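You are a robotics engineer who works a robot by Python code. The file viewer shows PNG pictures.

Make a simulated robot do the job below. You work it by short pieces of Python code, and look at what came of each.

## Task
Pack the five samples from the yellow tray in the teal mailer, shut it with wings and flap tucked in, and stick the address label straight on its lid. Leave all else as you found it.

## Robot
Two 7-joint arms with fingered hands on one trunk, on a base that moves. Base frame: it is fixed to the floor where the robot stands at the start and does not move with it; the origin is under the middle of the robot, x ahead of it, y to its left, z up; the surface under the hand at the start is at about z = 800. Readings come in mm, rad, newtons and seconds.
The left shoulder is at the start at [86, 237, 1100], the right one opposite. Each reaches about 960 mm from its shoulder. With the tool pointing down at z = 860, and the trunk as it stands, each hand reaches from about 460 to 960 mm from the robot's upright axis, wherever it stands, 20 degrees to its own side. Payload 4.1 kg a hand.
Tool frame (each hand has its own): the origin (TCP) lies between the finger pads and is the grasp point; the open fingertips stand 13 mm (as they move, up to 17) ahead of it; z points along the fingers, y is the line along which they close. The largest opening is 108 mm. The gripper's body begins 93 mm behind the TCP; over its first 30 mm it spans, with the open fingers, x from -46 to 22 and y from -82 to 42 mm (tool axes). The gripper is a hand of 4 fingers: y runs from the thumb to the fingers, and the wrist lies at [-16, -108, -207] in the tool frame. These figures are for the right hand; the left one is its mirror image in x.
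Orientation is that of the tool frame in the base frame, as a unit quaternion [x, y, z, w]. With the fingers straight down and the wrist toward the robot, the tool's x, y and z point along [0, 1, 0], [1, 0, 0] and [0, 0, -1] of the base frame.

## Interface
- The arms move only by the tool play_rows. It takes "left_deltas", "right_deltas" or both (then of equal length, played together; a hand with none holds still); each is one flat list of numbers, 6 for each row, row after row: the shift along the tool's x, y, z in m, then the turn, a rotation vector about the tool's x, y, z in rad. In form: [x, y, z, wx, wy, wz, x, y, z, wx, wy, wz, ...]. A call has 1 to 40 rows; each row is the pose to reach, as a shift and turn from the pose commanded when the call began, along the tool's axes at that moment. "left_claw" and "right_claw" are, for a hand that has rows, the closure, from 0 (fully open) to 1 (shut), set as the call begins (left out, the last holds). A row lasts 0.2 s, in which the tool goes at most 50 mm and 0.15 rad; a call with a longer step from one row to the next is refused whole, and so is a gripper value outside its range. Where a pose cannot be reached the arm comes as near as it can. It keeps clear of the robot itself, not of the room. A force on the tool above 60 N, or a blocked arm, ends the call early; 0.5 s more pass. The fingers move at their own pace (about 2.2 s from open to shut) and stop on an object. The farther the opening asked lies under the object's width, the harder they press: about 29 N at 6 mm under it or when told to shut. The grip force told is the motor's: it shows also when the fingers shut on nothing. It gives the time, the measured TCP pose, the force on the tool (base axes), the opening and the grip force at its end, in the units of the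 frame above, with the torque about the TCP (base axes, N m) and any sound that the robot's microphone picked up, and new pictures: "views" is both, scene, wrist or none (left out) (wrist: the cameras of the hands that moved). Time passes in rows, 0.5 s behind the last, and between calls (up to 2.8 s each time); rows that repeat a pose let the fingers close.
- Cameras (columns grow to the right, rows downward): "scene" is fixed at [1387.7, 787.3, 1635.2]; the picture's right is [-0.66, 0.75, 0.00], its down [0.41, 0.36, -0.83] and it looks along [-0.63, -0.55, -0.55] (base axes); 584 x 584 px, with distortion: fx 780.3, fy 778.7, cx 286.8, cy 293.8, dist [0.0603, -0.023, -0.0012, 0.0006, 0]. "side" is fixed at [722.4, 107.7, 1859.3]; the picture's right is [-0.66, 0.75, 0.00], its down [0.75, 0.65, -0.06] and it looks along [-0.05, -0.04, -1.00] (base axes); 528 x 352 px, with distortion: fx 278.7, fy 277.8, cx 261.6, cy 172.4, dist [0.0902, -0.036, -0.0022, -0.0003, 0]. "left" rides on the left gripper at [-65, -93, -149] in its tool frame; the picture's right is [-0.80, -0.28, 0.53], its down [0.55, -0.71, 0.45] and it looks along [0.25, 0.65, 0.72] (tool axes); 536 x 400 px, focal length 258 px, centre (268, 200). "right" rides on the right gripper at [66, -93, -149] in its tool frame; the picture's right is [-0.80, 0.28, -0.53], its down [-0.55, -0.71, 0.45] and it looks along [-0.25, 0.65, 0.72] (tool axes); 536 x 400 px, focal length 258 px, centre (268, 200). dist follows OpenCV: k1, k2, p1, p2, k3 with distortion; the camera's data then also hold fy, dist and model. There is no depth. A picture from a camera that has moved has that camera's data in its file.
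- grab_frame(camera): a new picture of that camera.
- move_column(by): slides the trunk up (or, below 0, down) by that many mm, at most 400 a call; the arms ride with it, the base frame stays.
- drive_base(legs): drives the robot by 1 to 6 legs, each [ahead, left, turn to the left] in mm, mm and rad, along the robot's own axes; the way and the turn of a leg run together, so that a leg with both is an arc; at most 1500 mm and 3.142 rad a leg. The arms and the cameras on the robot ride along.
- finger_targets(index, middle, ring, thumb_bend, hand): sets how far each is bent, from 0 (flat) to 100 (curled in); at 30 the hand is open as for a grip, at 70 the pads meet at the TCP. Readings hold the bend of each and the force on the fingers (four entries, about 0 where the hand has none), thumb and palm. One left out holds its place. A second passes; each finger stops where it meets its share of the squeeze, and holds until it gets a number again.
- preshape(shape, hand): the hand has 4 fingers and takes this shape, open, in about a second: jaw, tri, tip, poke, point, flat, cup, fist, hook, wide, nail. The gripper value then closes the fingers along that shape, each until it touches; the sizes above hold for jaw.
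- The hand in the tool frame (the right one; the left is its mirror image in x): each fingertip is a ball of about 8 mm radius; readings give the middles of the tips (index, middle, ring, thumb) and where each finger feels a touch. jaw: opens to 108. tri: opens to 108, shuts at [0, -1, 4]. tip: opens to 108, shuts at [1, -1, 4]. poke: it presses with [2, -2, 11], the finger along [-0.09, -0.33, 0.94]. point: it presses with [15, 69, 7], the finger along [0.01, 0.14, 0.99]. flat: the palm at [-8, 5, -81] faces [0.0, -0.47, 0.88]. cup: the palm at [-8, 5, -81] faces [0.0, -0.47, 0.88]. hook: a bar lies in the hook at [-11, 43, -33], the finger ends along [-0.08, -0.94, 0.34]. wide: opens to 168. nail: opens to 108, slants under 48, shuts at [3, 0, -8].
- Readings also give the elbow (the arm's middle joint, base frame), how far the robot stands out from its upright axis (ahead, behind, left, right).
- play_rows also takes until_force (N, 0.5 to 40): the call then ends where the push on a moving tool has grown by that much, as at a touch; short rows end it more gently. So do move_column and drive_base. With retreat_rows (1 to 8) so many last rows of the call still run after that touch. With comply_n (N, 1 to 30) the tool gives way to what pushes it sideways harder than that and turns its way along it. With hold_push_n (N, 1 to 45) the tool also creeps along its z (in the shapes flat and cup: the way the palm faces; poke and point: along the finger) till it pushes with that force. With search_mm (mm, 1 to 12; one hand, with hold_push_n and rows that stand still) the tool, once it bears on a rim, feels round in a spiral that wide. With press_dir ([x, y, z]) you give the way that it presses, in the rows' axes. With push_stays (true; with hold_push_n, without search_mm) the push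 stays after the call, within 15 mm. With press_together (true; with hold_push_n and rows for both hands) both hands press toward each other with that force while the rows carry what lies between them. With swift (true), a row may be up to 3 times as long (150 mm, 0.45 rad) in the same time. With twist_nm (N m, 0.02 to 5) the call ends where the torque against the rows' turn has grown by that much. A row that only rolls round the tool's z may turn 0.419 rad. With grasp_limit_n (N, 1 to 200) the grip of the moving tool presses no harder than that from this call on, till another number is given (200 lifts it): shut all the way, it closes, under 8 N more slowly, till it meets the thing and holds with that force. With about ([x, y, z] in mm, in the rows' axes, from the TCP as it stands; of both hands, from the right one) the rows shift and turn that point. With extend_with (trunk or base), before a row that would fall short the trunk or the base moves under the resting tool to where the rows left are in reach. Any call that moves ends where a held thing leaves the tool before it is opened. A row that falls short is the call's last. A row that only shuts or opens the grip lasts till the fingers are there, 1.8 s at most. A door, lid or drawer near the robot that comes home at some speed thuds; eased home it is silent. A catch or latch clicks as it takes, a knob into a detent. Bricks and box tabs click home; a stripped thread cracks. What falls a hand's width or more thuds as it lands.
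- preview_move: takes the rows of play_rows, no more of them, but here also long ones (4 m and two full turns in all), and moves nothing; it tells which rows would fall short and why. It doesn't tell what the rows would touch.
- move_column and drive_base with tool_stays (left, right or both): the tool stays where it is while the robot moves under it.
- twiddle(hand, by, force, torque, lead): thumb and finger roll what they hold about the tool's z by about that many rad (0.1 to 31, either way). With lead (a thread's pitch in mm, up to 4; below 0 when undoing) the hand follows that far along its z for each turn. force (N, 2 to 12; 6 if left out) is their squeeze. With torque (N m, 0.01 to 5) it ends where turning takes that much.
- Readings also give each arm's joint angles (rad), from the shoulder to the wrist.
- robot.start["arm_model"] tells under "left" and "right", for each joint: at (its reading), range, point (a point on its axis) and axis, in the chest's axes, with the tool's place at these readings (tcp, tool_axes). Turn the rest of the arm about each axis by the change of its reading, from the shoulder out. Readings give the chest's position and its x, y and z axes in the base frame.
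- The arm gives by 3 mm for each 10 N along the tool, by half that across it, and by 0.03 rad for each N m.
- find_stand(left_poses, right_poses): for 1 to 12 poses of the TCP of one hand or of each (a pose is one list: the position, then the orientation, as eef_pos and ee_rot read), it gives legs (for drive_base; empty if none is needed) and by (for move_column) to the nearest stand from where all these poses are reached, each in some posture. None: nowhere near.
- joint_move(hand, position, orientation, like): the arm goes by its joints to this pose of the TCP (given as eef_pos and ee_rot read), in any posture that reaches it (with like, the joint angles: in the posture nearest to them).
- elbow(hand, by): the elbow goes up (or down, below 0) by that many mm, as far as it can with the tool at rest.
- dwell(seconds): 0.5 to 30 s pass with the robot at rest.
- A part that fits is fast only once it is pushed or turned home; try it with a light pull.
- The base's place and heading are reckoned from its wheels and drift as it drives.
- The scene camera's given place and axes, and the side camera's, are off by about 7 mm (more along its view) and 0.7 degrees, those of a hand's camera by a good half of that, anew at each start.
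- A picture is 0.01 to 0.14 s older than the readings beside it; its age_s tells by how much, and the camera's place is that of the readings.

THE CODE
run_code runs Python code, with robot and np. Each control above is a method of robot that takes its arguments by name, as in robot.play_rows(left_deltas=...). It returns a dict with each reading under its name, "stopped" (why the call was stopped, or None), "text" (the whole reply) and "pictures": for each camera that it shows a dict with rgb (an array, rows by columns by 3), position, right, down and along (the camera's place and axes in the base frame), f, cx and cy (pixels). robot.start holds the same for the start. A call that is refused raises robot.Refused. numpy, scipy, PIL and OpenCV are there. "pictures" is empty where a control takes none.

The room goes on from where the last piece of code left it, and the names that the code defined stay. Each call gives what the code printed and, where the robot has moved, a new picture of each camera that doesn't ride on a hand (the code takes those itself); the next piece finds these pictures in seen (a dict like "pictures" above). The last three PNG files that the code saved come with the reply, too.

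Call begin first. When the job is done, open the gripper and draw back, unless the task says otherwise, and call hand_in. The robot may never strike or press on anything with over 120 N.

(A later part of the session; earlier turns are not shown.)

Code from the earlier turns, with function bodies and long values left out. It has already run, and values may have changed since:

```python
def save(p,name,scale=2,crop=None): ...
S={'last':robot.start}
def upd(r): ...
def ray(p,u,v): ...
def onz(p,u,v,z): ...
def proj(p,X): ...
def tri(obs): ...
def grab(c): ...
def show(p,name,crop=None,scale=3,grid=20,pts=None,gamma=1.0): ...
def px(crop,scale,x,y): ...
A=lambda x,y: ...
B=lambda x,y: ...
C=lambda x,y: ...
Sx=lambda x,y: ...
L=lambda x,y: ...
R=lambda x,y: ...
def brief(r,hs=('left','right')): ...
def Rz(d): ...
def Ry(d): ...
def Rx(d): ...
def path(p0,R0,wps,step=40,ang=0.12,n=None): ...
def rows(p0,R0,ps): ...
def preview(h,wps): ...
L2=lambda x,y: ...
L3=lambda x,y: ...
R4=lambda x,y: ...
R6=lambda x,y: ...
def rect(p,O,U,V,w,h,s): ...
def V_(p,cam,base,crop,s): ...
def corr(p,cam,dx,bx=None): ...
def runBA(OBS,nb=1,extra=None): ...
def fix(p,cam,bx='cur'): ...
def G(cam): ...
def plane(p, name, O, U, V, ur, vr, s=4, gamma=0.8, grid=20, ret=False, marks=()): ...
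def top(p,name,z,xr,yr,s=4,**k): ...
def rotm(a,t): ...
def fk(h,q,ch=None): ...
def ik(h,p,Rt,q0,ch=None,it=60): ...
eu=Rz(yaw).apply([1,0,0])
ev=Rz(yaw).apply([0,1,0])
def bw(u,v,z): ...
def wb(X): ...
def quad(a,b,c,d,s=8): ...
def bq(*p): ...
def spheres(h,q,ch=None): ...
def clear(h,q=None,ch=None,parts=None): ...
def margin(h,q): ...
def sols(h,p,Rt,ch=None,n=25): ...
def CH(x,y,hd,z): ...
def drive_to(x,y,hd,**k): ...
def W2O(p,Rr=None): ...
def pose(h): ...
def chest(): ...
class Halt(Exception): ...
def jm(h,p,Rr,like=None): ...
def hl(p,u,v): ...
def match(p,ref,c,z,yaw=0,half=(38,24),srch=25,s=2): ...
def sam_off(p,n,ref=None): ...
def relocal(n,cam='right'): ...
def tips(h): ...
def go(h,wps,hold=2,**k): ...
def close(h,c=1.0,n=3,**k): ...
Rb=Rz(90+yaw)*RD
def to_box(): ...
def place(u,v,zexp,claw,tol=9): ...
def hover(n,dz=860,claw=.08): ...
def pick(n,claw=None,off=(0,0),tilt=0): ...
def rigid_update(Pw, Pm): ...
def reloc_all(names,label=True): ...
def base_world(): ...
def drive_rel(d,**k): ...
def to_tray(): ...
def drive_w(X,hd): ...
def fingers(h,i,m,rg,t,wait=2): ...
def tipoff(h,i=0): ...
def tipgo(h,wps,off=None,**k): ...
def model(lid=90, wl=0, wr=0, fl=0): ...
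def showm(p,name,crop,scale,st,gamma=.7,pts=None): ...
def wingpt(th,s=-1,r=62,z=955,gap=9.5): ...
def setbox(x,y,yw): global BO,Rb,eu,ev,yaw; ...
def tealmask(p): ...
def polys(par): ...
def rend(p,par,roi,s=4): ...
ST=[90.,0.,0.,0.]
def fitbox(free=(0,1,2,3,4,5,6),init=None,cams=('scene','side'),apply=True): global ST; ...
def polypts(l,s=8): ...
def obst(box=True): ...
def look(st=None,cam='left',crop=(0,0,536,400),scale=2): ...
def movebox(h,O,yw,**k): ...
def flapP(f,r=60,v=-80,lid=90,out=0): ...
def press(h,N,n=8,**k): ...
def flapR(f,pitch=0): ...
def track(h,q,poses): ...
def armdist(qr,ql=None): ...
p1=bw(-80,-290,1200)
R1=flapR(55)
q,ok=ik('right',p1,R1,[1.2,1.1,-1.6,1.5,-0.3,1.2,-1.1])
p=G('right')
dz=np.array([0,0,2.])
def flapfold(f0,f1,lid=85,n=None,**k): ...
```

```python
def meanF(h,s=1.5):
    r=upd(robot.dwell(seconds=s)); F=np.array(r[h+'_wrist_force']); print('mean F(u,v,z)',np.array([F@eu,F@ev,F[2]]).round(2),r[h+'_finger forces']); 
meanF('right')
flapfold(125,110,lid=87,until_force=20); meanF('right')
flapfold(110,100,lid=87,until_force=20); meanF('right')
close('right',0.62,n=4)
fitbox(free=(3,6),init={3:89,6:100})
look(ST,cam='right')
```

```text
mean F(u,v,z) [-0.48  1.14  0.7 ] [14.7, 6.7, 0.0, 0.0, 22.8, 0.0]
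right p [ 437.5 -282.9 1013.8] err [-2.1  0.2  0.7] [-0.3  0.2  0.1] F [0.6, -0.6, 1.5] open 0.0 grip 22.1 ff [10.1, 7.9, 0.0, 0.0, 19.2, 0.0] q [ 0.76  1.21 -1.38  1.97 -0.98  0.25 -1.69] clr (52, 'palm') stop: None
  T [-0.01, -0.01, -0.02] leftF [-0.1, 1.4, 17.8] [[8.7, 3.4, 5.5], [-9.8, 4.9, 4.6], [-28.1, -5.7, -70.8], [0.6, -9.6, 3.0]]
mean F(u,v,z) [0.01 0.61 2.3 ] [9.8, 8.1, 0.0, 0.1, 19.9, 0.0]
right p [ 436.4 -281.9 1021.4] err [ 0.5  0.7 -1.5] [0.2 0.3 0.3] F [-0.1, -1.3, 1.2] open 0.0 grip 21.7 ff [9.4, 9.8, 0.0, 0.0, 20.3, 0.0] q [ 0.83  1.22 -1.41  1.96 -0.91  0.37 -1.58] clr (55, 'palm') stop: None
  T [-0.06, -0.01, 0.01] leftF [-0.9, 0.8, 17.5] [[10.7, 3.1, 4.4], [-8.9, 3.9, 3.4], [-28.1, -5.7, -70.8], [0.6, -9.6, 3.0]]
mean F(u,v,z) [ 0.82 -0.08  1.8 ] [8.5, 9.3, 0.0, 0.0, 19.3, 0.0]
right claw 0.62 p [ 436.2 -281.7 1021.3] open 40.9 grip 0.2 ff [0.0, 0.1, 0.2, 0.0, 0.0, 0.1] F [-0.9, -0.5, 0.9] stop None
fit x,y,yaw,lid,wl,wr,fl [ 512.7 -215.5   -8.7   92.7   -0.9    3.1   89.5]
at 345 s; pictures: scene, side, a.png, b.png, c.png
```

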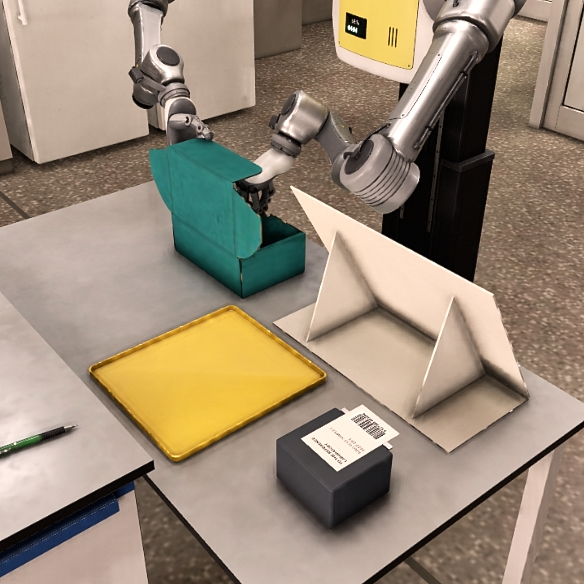

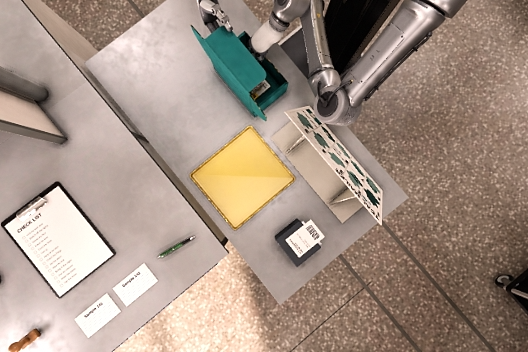

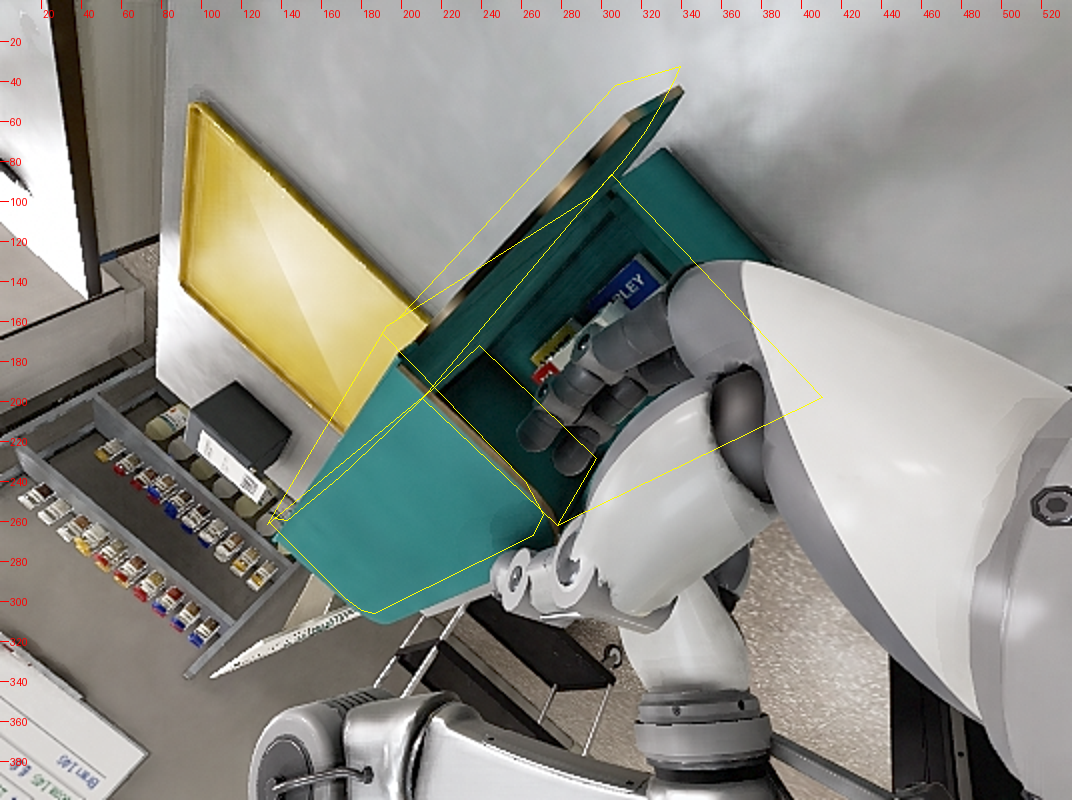

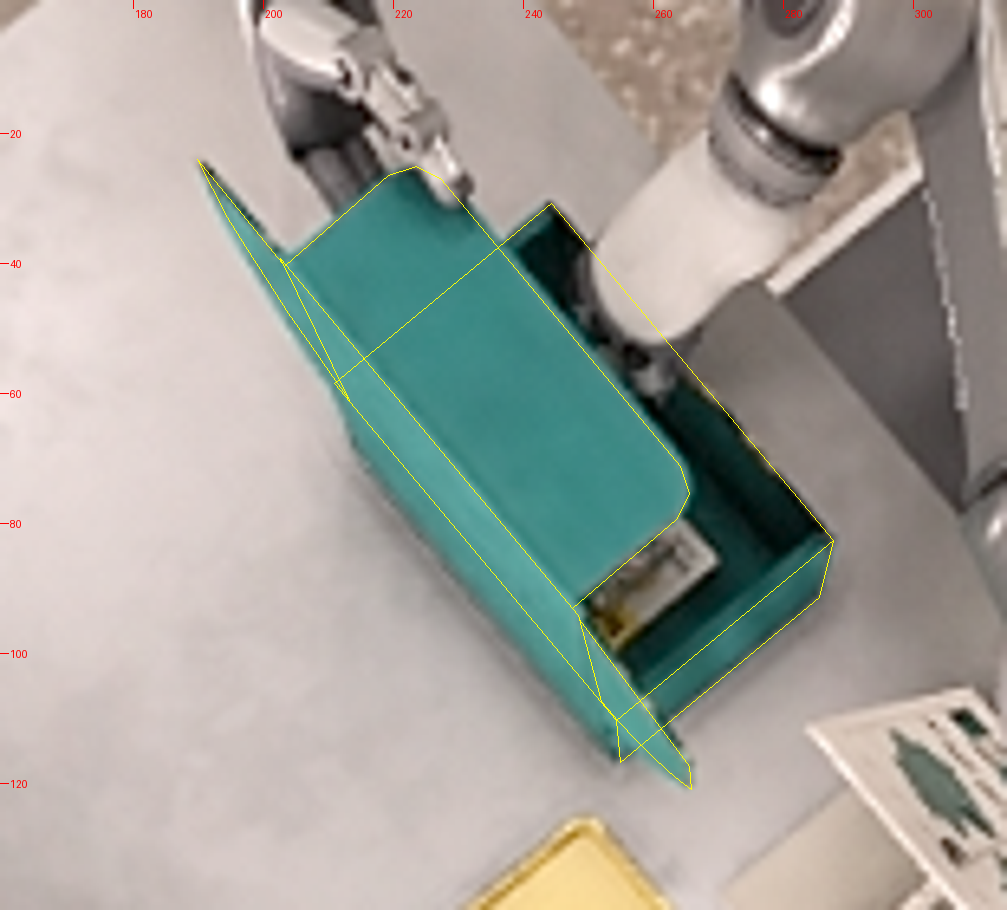

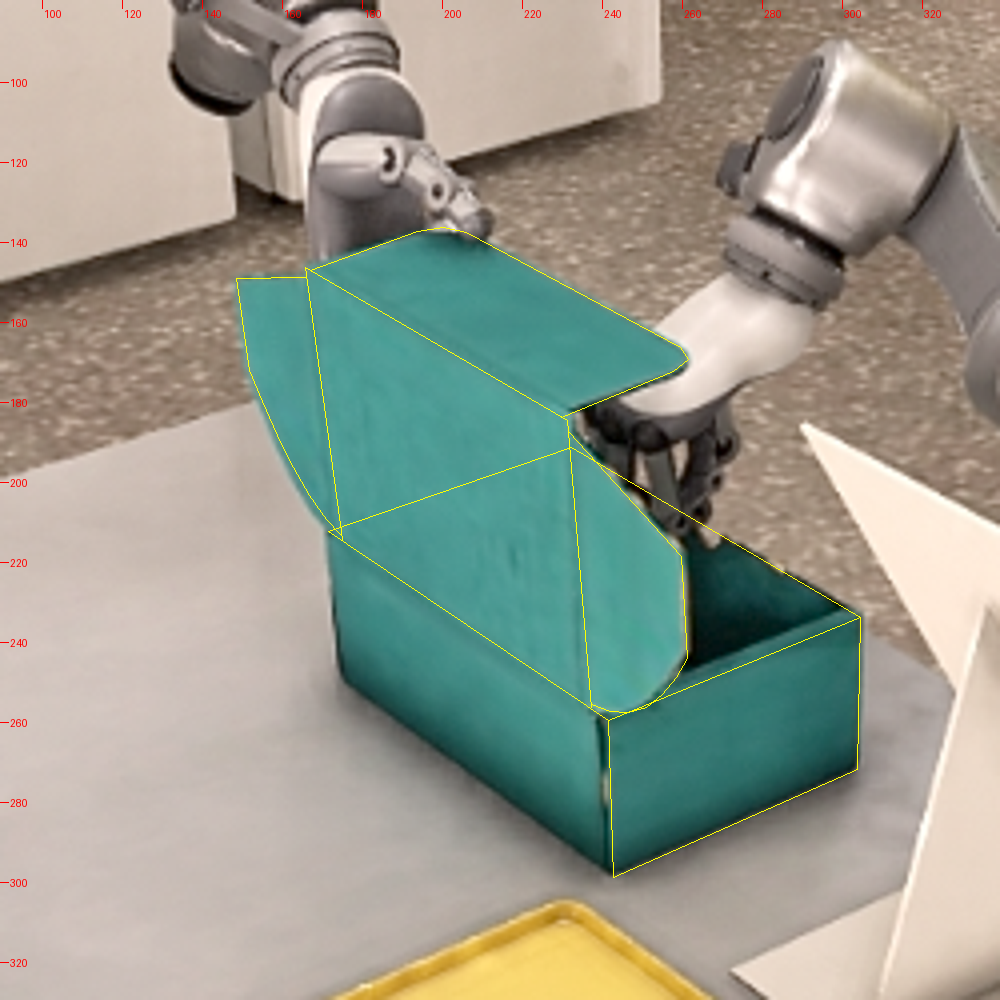

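```python
p0=pose('right')[0]
go('right',[(p0+[0,0,14],None),(p0+[0,0,14]-ev*60,None)],step=8)
fitbox(free=(3,6))
r=upd(robot.dwell(seconds=10))
fitbox(free=(0,1,2,3,4,5,6))
look(ST,cam='right')
```

```text
right p [ 428.1 -341.7 1034.9] err [ 1.  -0.7 -0.4] [-0.   0.   0.2] F [0.4, 0.1, 0.8] open 40.9 grip 0.0 ff [0.0, 0.0, 0.0, 0.0, 0.0, 0.0] q [ 0.69  1.33 -1.26  1.95 -0.78  0.5  -1.75] clr (75, 'palm') stop: None
fit x,y,yaw,lid,wl,wr,fl [ 512.7 -215.5   -8.7   92.3   -0.9    3.1   89.7]
fit x,y,yaw,lid,wl,wr,fl [ 513.  -216.    -8.6   91.6   -2.4    1.2   89.8]
at 358 s; pictures: scene, side, a.png, b.png, c.png
```

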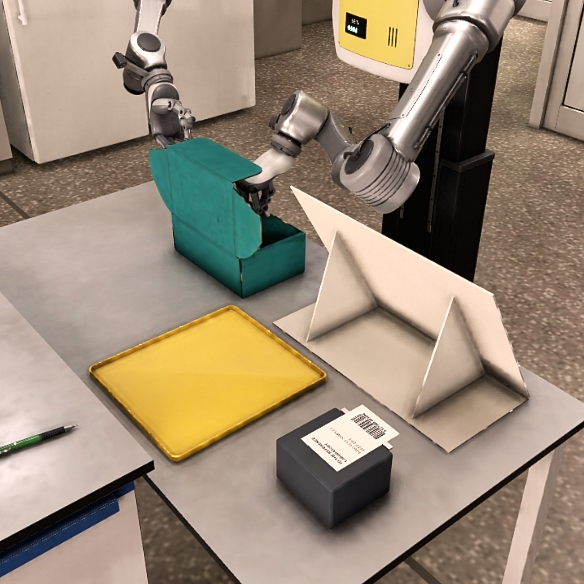

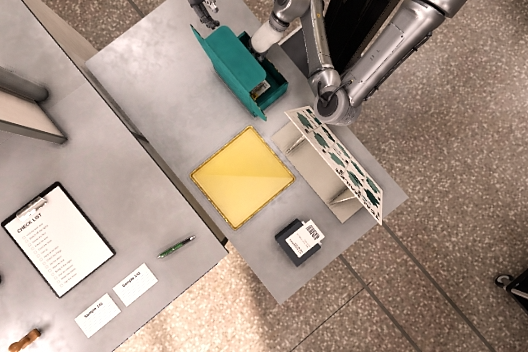

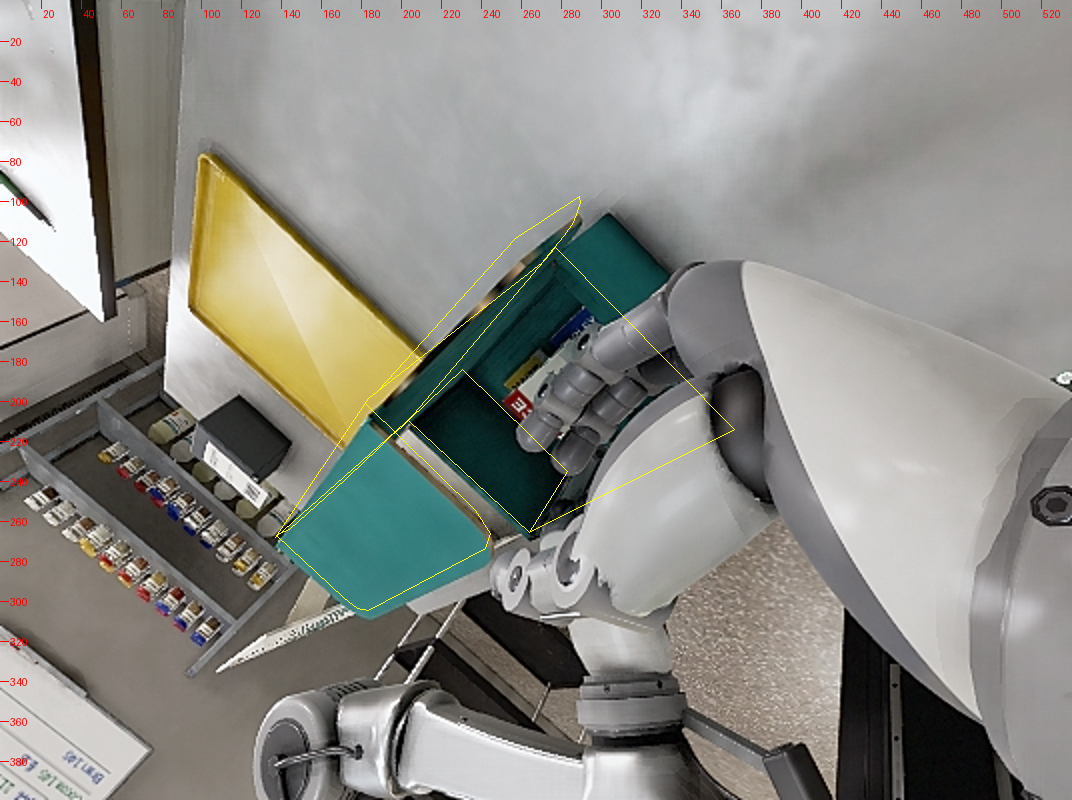

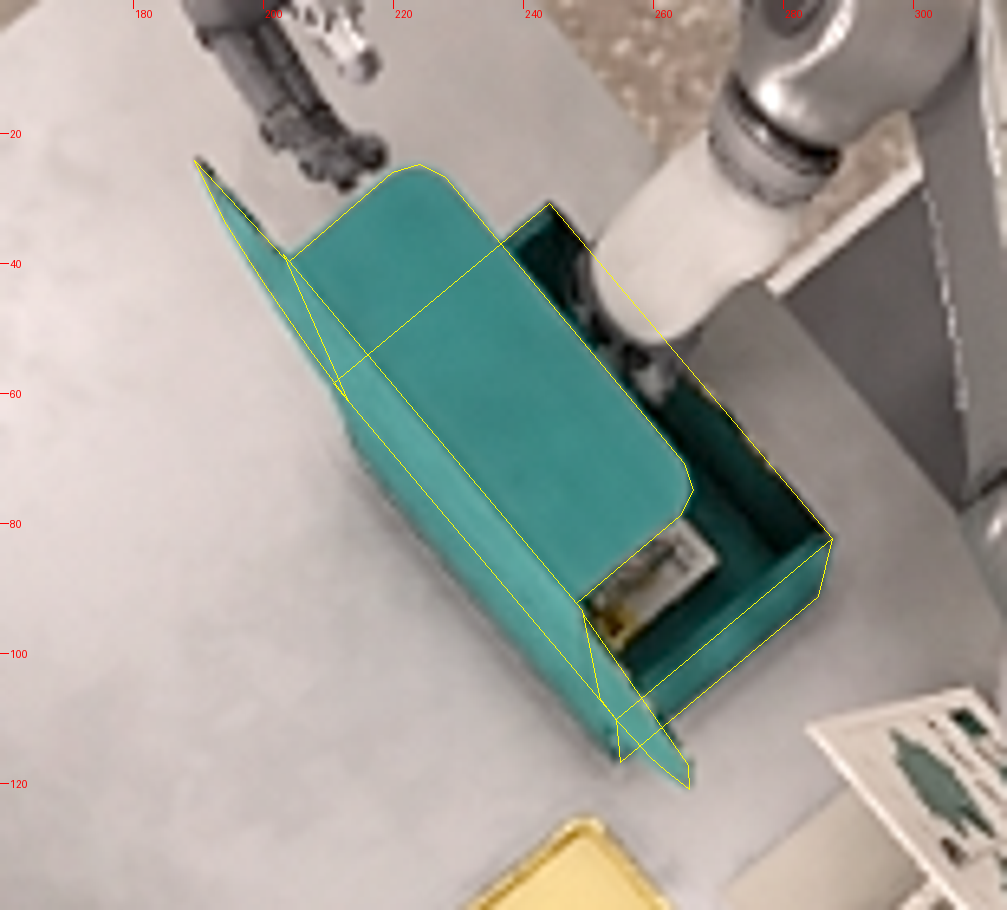

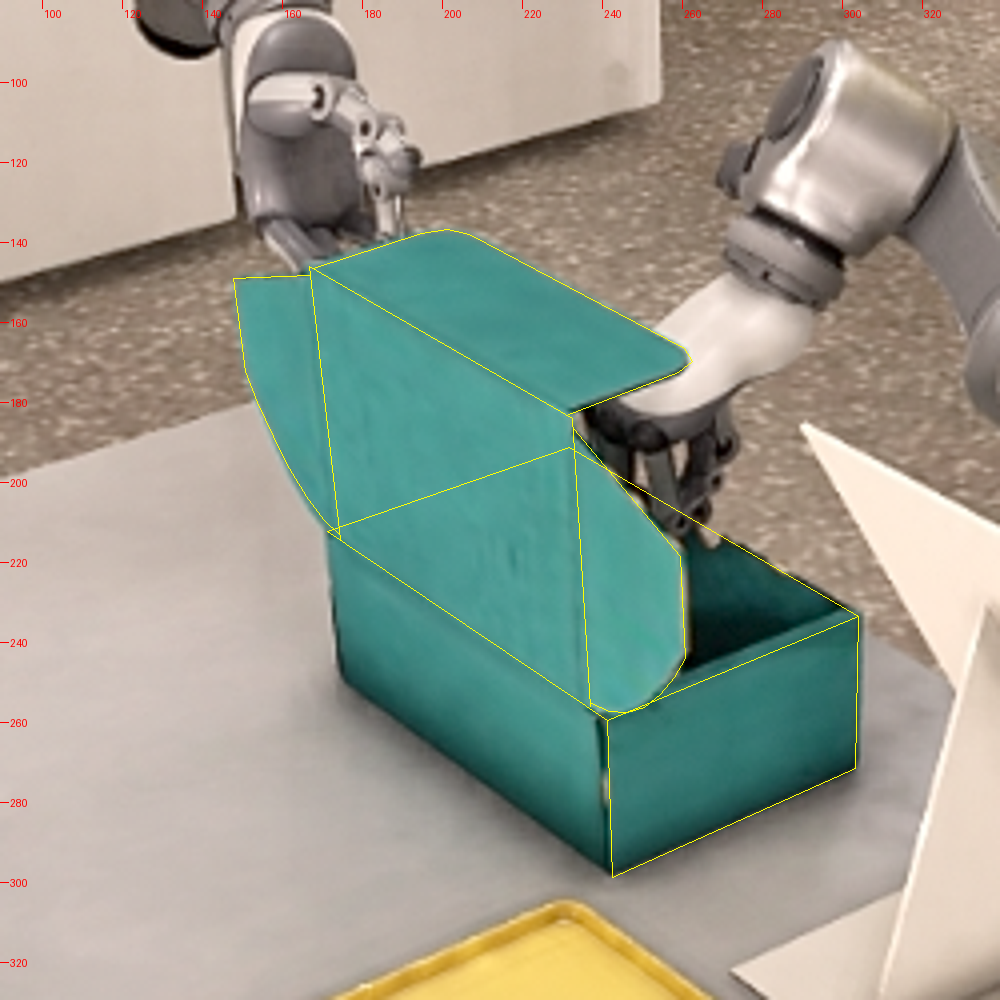

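```python
obst()
go('right',[(bw(-70,-260,1050),None),(bw(-60,-360,1130),flapR(90))],step=30)
fingers('right',0,100,100,100,4)
p1=bw(-20,-400,1130)
q,ok=ik('right',p1,Rb,[1.15,1.4,-1.4,1.8,2.2,-0.9,-1.2]);print(q,ok)
jm('right',p1,Rb,q)
tipgo('right',[(bw(30,-230,980),Rb),(bw(22,-173,962),Rb)],step=20)
print(S['last']['left_wrist_force'],S['last']['right_fingertips'])
look(ST,cam='right')
```

```text
right p [ 399.4 -562.8 1131.2] err [-0.7  0.2  1.2] [-0.2 -0.1 -0.1] F [-0.1, 0.4, 0.3] open 40.9 grip 0.0 ff [0.0, 0.0, 0.0, 0.0, 0.1, 0.1] q [ 0.6   1.65 -1.07  1.62 -0.45  1.2  -1.93] clr (289, 'palm') stop: None
right [0.0, 99.0, 100.0, 100.0] [[12.9, 103.7, -26.8], [-9.4, -9.7, -61.1], [-27.6, -10.3, -67.7], [12.6, 39.9, -39.0]] [0.0, 0.1, 0.0, 0.0, 0.0, 0.0]
[ 1.28  1.59 -1.29  1.79  2.37 -1.2  -1.26] True
right jm [ 434.7 -607.4 1129.6] q [ 1.24  1.6  -1.23  1.8   2.37 -1.22 -1.25] elbow [113.8, -728.2, 1401.1] clr (295, 'palm') None
right tip(uvz) [  21.3 -175.6  961.3] F [0.3, -0.2, 0.2] ff [0.2, 0.0, 0.1, 0.1, 0.1, 0.1] q [ 1.09  1.2  -1.37  1.72  2.08 -0.86 -1.14] clr (94, 'palm') stop None
[-1.9, 1.5, 19.2] [[12.9, 103.7, -26.8], [-11.0, -8.2, -62.2], [-27.6, -10.3, -67.7], [13.1, 39.2, -38.1]]
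at 374 s; pictures: scene, side, a.png, b.png, c.png
```

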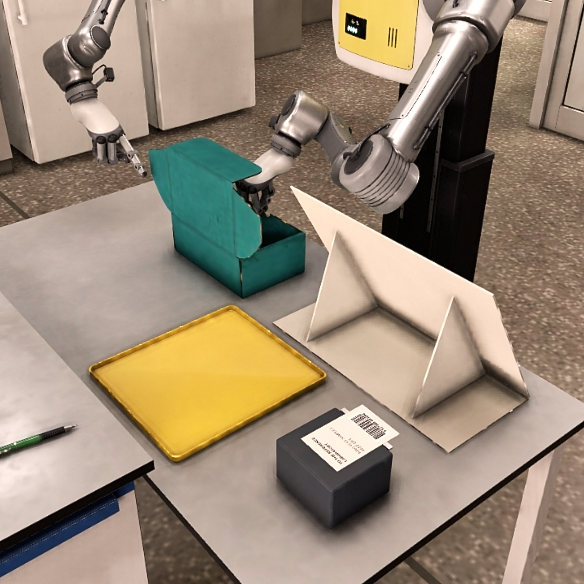

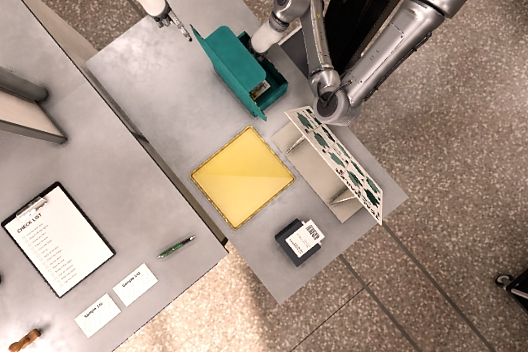

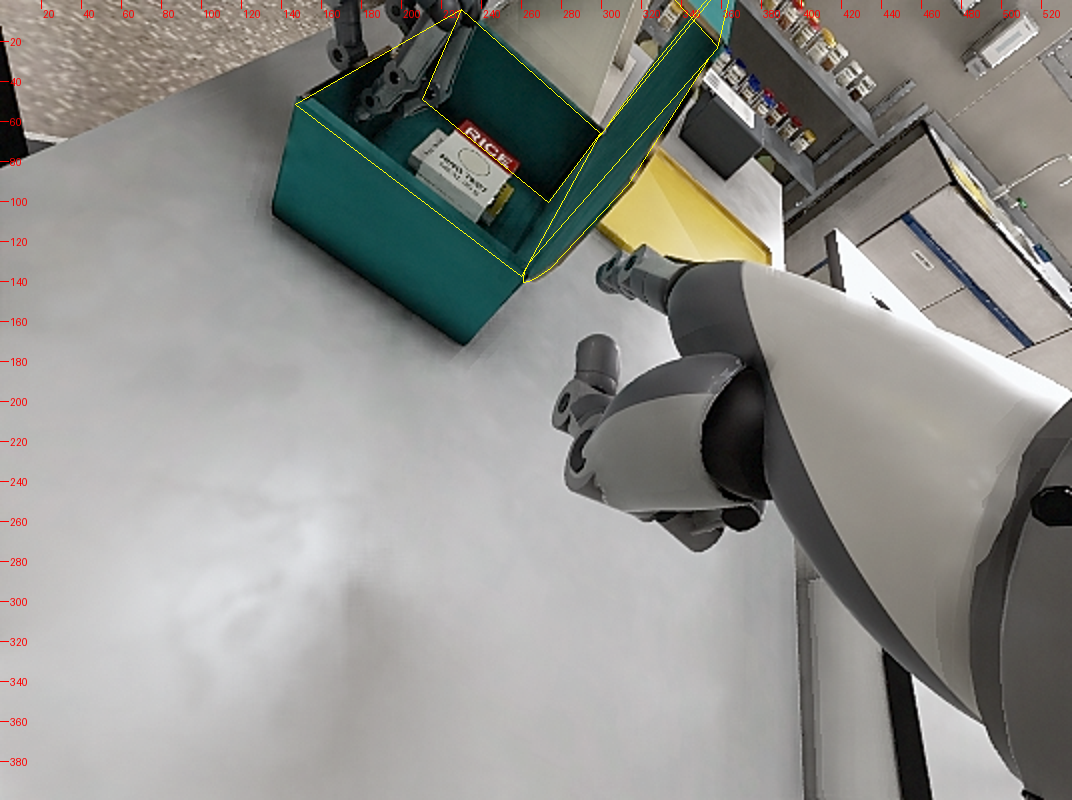

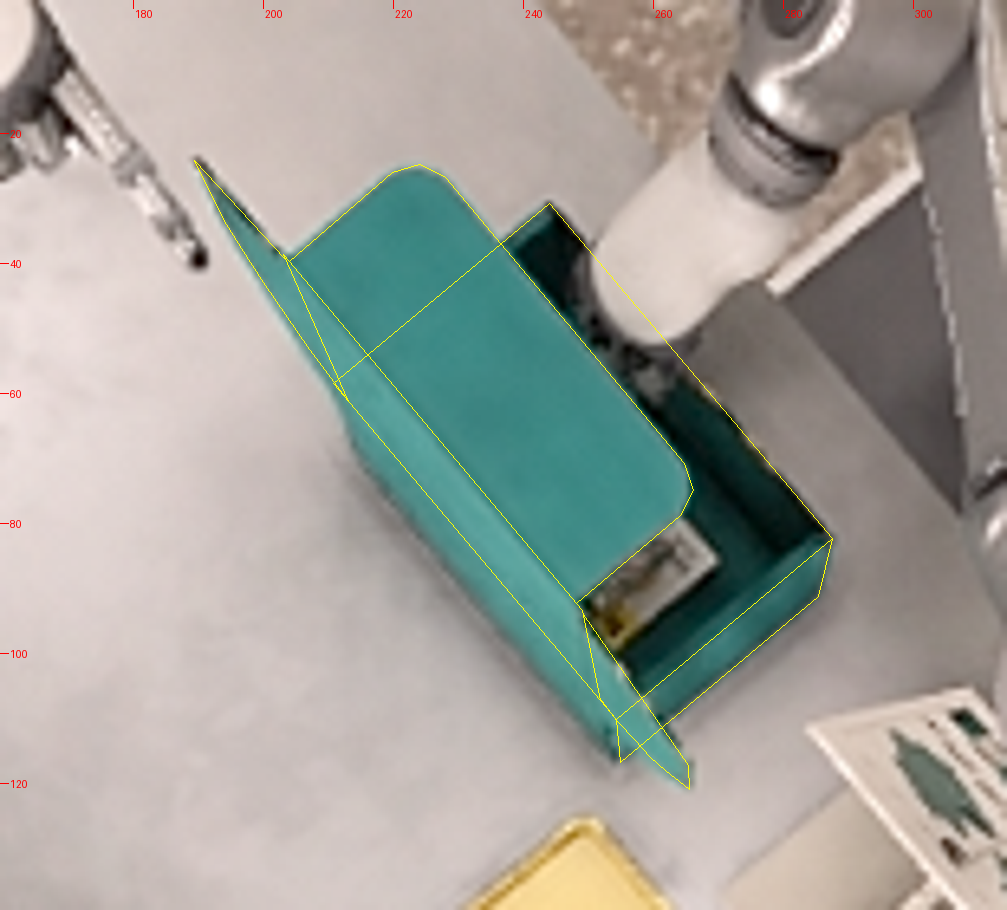

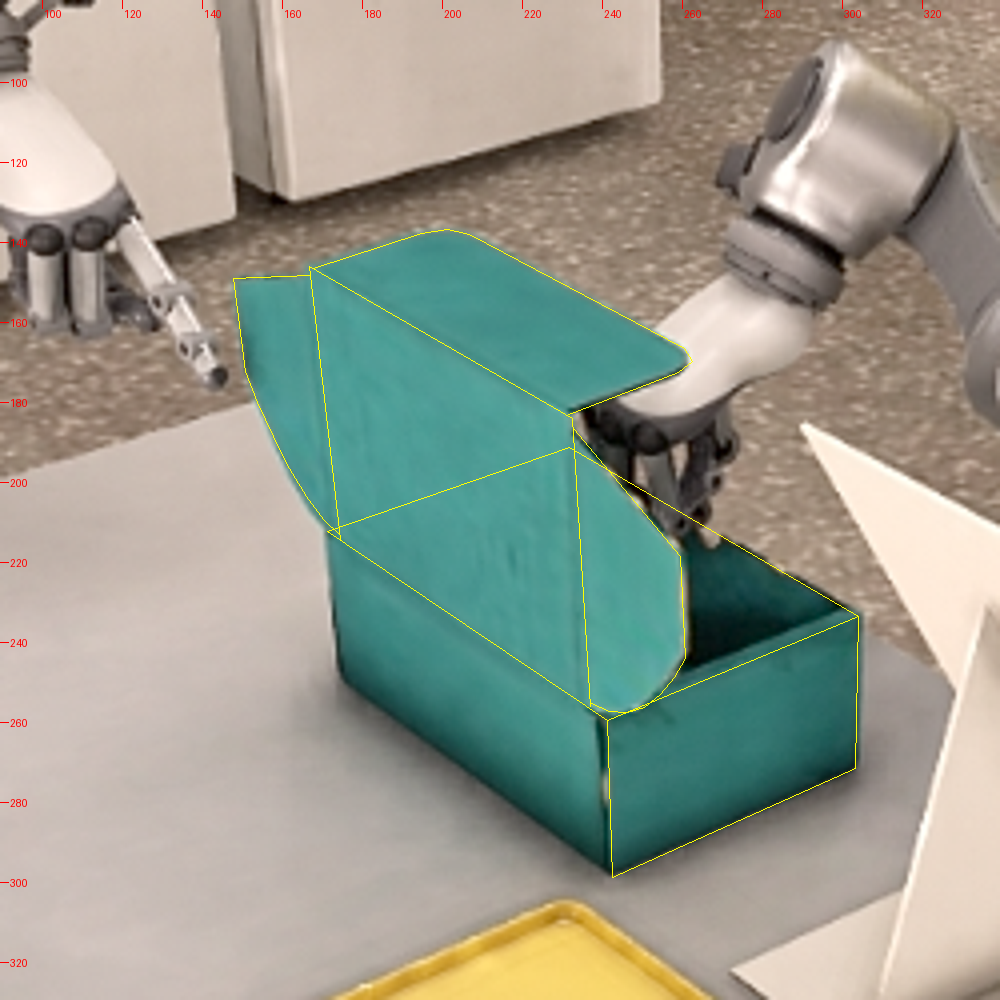

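```python
def wingpt(th,s=-1,r=66,z=962,gap=9.5,du=None):
    t=np.radians(th)
    if du is None: du=2-11*max(np.cos(t),0)*min(1,th/20)
    return bw(-r*np.sin(t)+gap*np.cos(t)+du, s*(106.5+r*np.cos(t)+gap*np.sin(t)), z)
off=tipoff('right')
for a_,b_ in((0,30),(30,60),(60,90)):
    tipgo('right',[(wingpt(t),Rb) for t in np.linspace(a_,b_,7)],step=8,off=off,until_force=8)
    print(S['last']['right_fingertips'][0],S['last']['left_wrist_force'])
    fitbox(free=(0,1,2,3,5),init={5:b_},apply=False)
look((90,0,90,90),cam='right')
```

```text
right tip(uvz) [ -30.7 -169.2  961.5] F [1.3, -1.4, 0.5] ff [1.7, 0.1, 0.1, 0.0, 0.0, 0.0] q [ 1.05  1.29 -1.41  1.92  2.01 -0.75 -1.06] clr (82, 'palm') stop None
[12.2, 104.7, -27.0] [-1.2, 1.0, 17.4]
fit x,y,yaw,lid,wl,wr,fl [ 512.8 -215.8   -8.4   85.    -2.4   28.    89.8]
right tip(uvz) [ -48.8 -143.   965.8] F [0.2, -1.3, 0.3] ff [1.2, 0.0, 0.0, 0.1, 0.0, 0.0] q [ 1.06  1.3  -1.44  2.04  1.9  -0.68 -0.94] clr (65, 'palm') stop None
[6.6, 106.0, -29.6] [-1.3, 1.0, 17.8]
fit x,y,yaw,lid,wl,wr,fl [ 512.7 -215.6   -8.3   84.7   -2.4   60.    89.8]
right tip(uvz) [ -65.8 -118.8  959.5] F [0.6, -1.1, 0.9] ff [1.0, 0.0, 0.0, 0.1, 0.0, 0.1] q [ 1.09  1.27 -1.49  2.1   1.77 -0.63 -0.78] clr (44, 'palm') stop None
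[14.1, 102.5, -25.0] [-2.3, 0.0, 18.1]
fit x,y,yaw,lid,wl,wr,fl [ 512.2 -216.6   -8.6   89.3   -2.4   83.8   89.8]
at 384 s; pictures: scene, side, a.png, b.png, c.png
```

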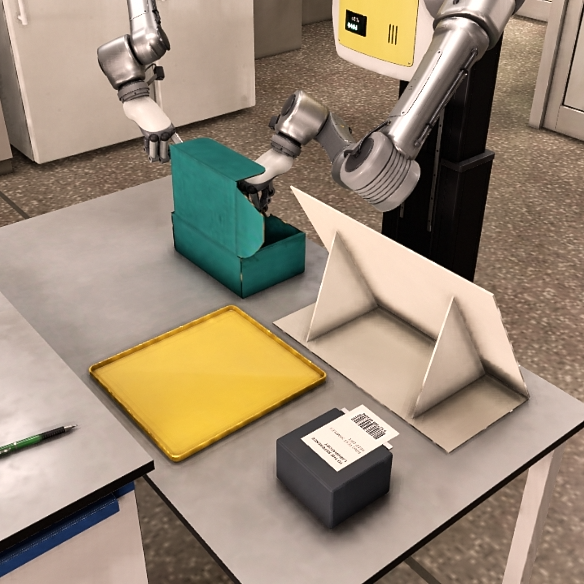

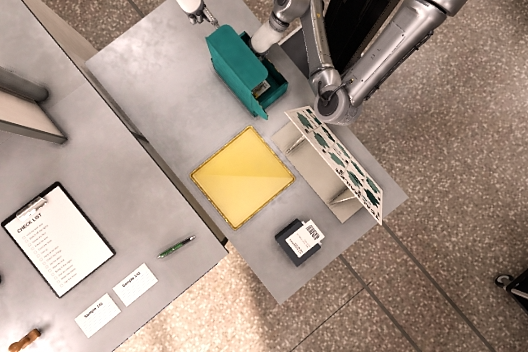

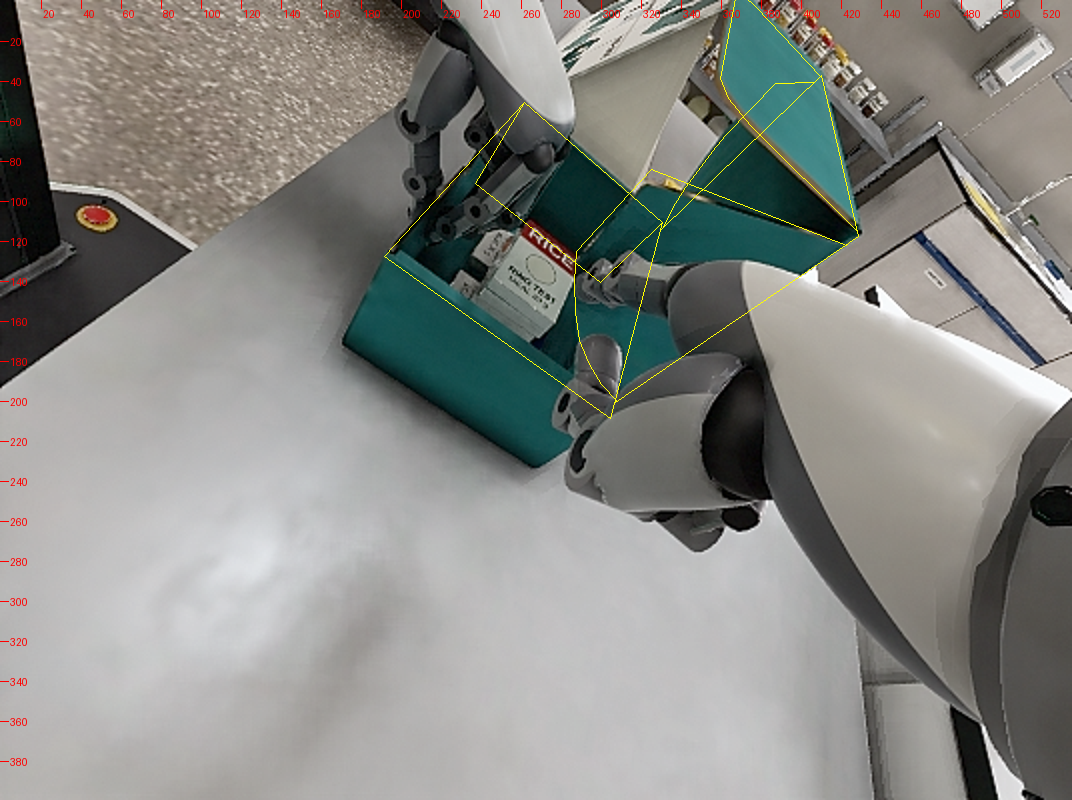

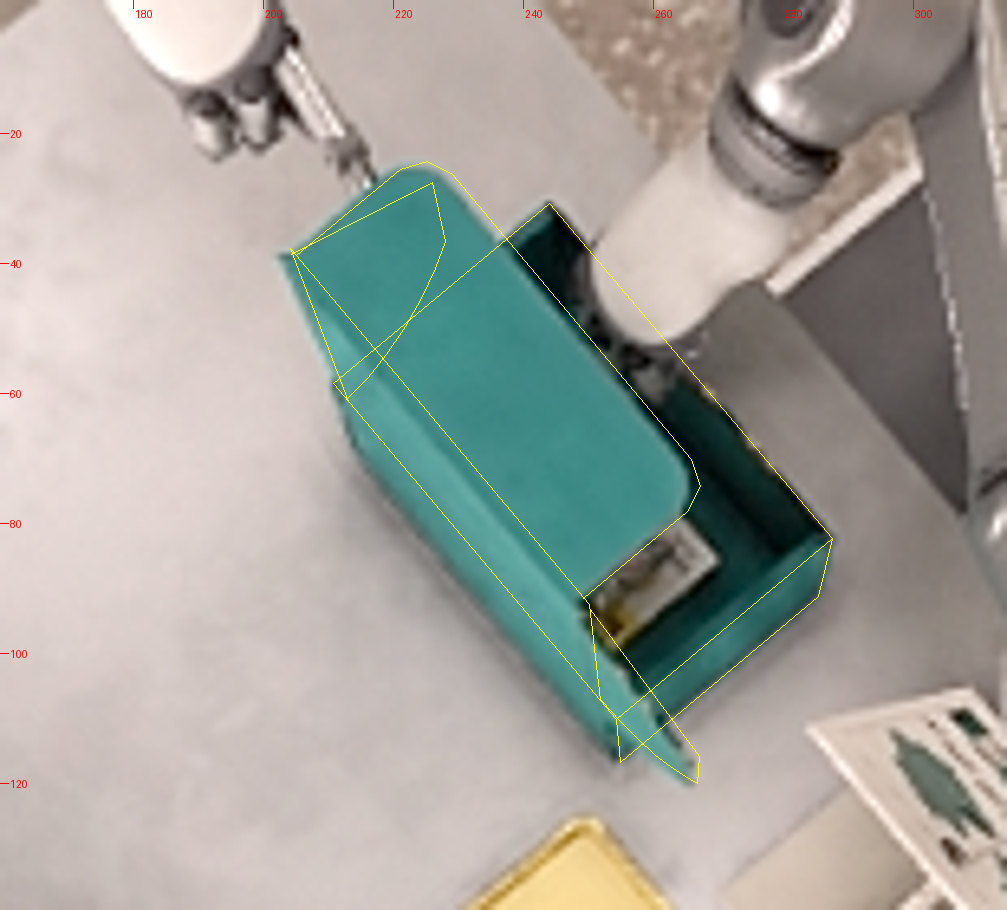

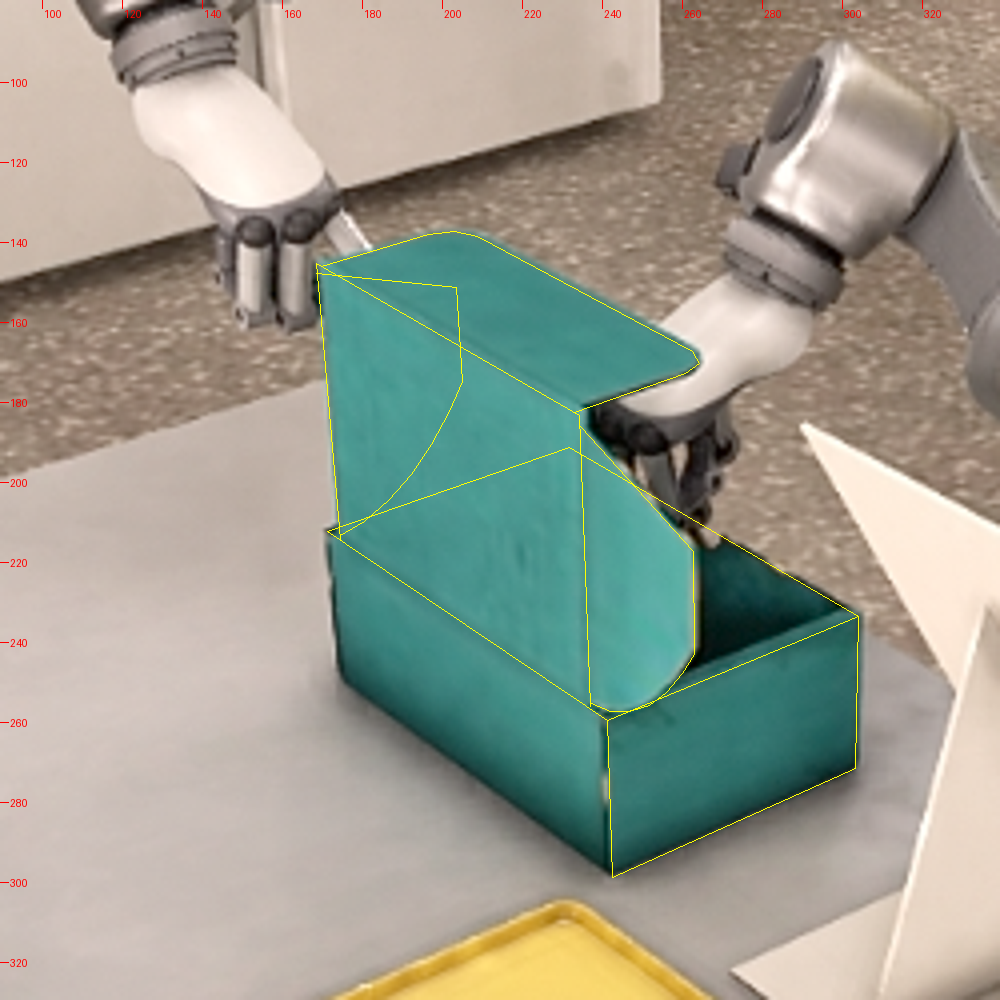

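```python
tipgo('right',[(wingpt(t,r=63),Rb) for t in np.linspace(90,128,9)],step=8,off=off,until_force=8)
pA=G('right'); fitbox(free=(3,5),init={5:125},cams=('scene','side','right'),apply=False)
showm(pA,'a.png',(180,0,480,260),3.5,(92,0,125,90))
tipgo('right',[(wingpt(t,r=63),Rb) for t in np.linspace(128,80,7)]+[(bw(-70,-160,962),Rb)],step=10,off=off)
fitbox(free=(3,5,6),init={5:90},cams=('scene','side','right'))
showm(G('right'),'b.png',(180,0,480,260),3.5,ST)
showm(G('left'),'c.png',(100,0,400,260),3.5,ST)
```

```text
right tip(uvz) [-57.2 -75.2 962.1] F [-0.8, -0.5, -0.7] ff [1.0, 0.1, 0.1, 0.0, 0.1, 0.1] q [ 1.11  1.18 -1.5   2.09  1.69 -0.62 -0.65] clr (11, 'palm') stop None
fit x,y,yaw,lid,wl,wr,fl [ 513.  -216.    -8.6  100.6   -2.4  157.2   89.8]
right tip(uvz) [ -69.7 -158.5  961.3] F [-0.5, -0.2, 0.5] ff [0.0, 0.0, 0.1, 0.0, 0.0, 0.0] q [ 1.05  1.34 -1.46  2.07  1.92 -0.66 -0.96] clr (80, 'palm') stop None
fit x,y,yaw,lid,wl,wr,fl [ 513.  -216.    -8.6   99.6   -2.4   75.3   90.7]
at 391 s; pictures: scene, side, a.png, b.png, c.png
```

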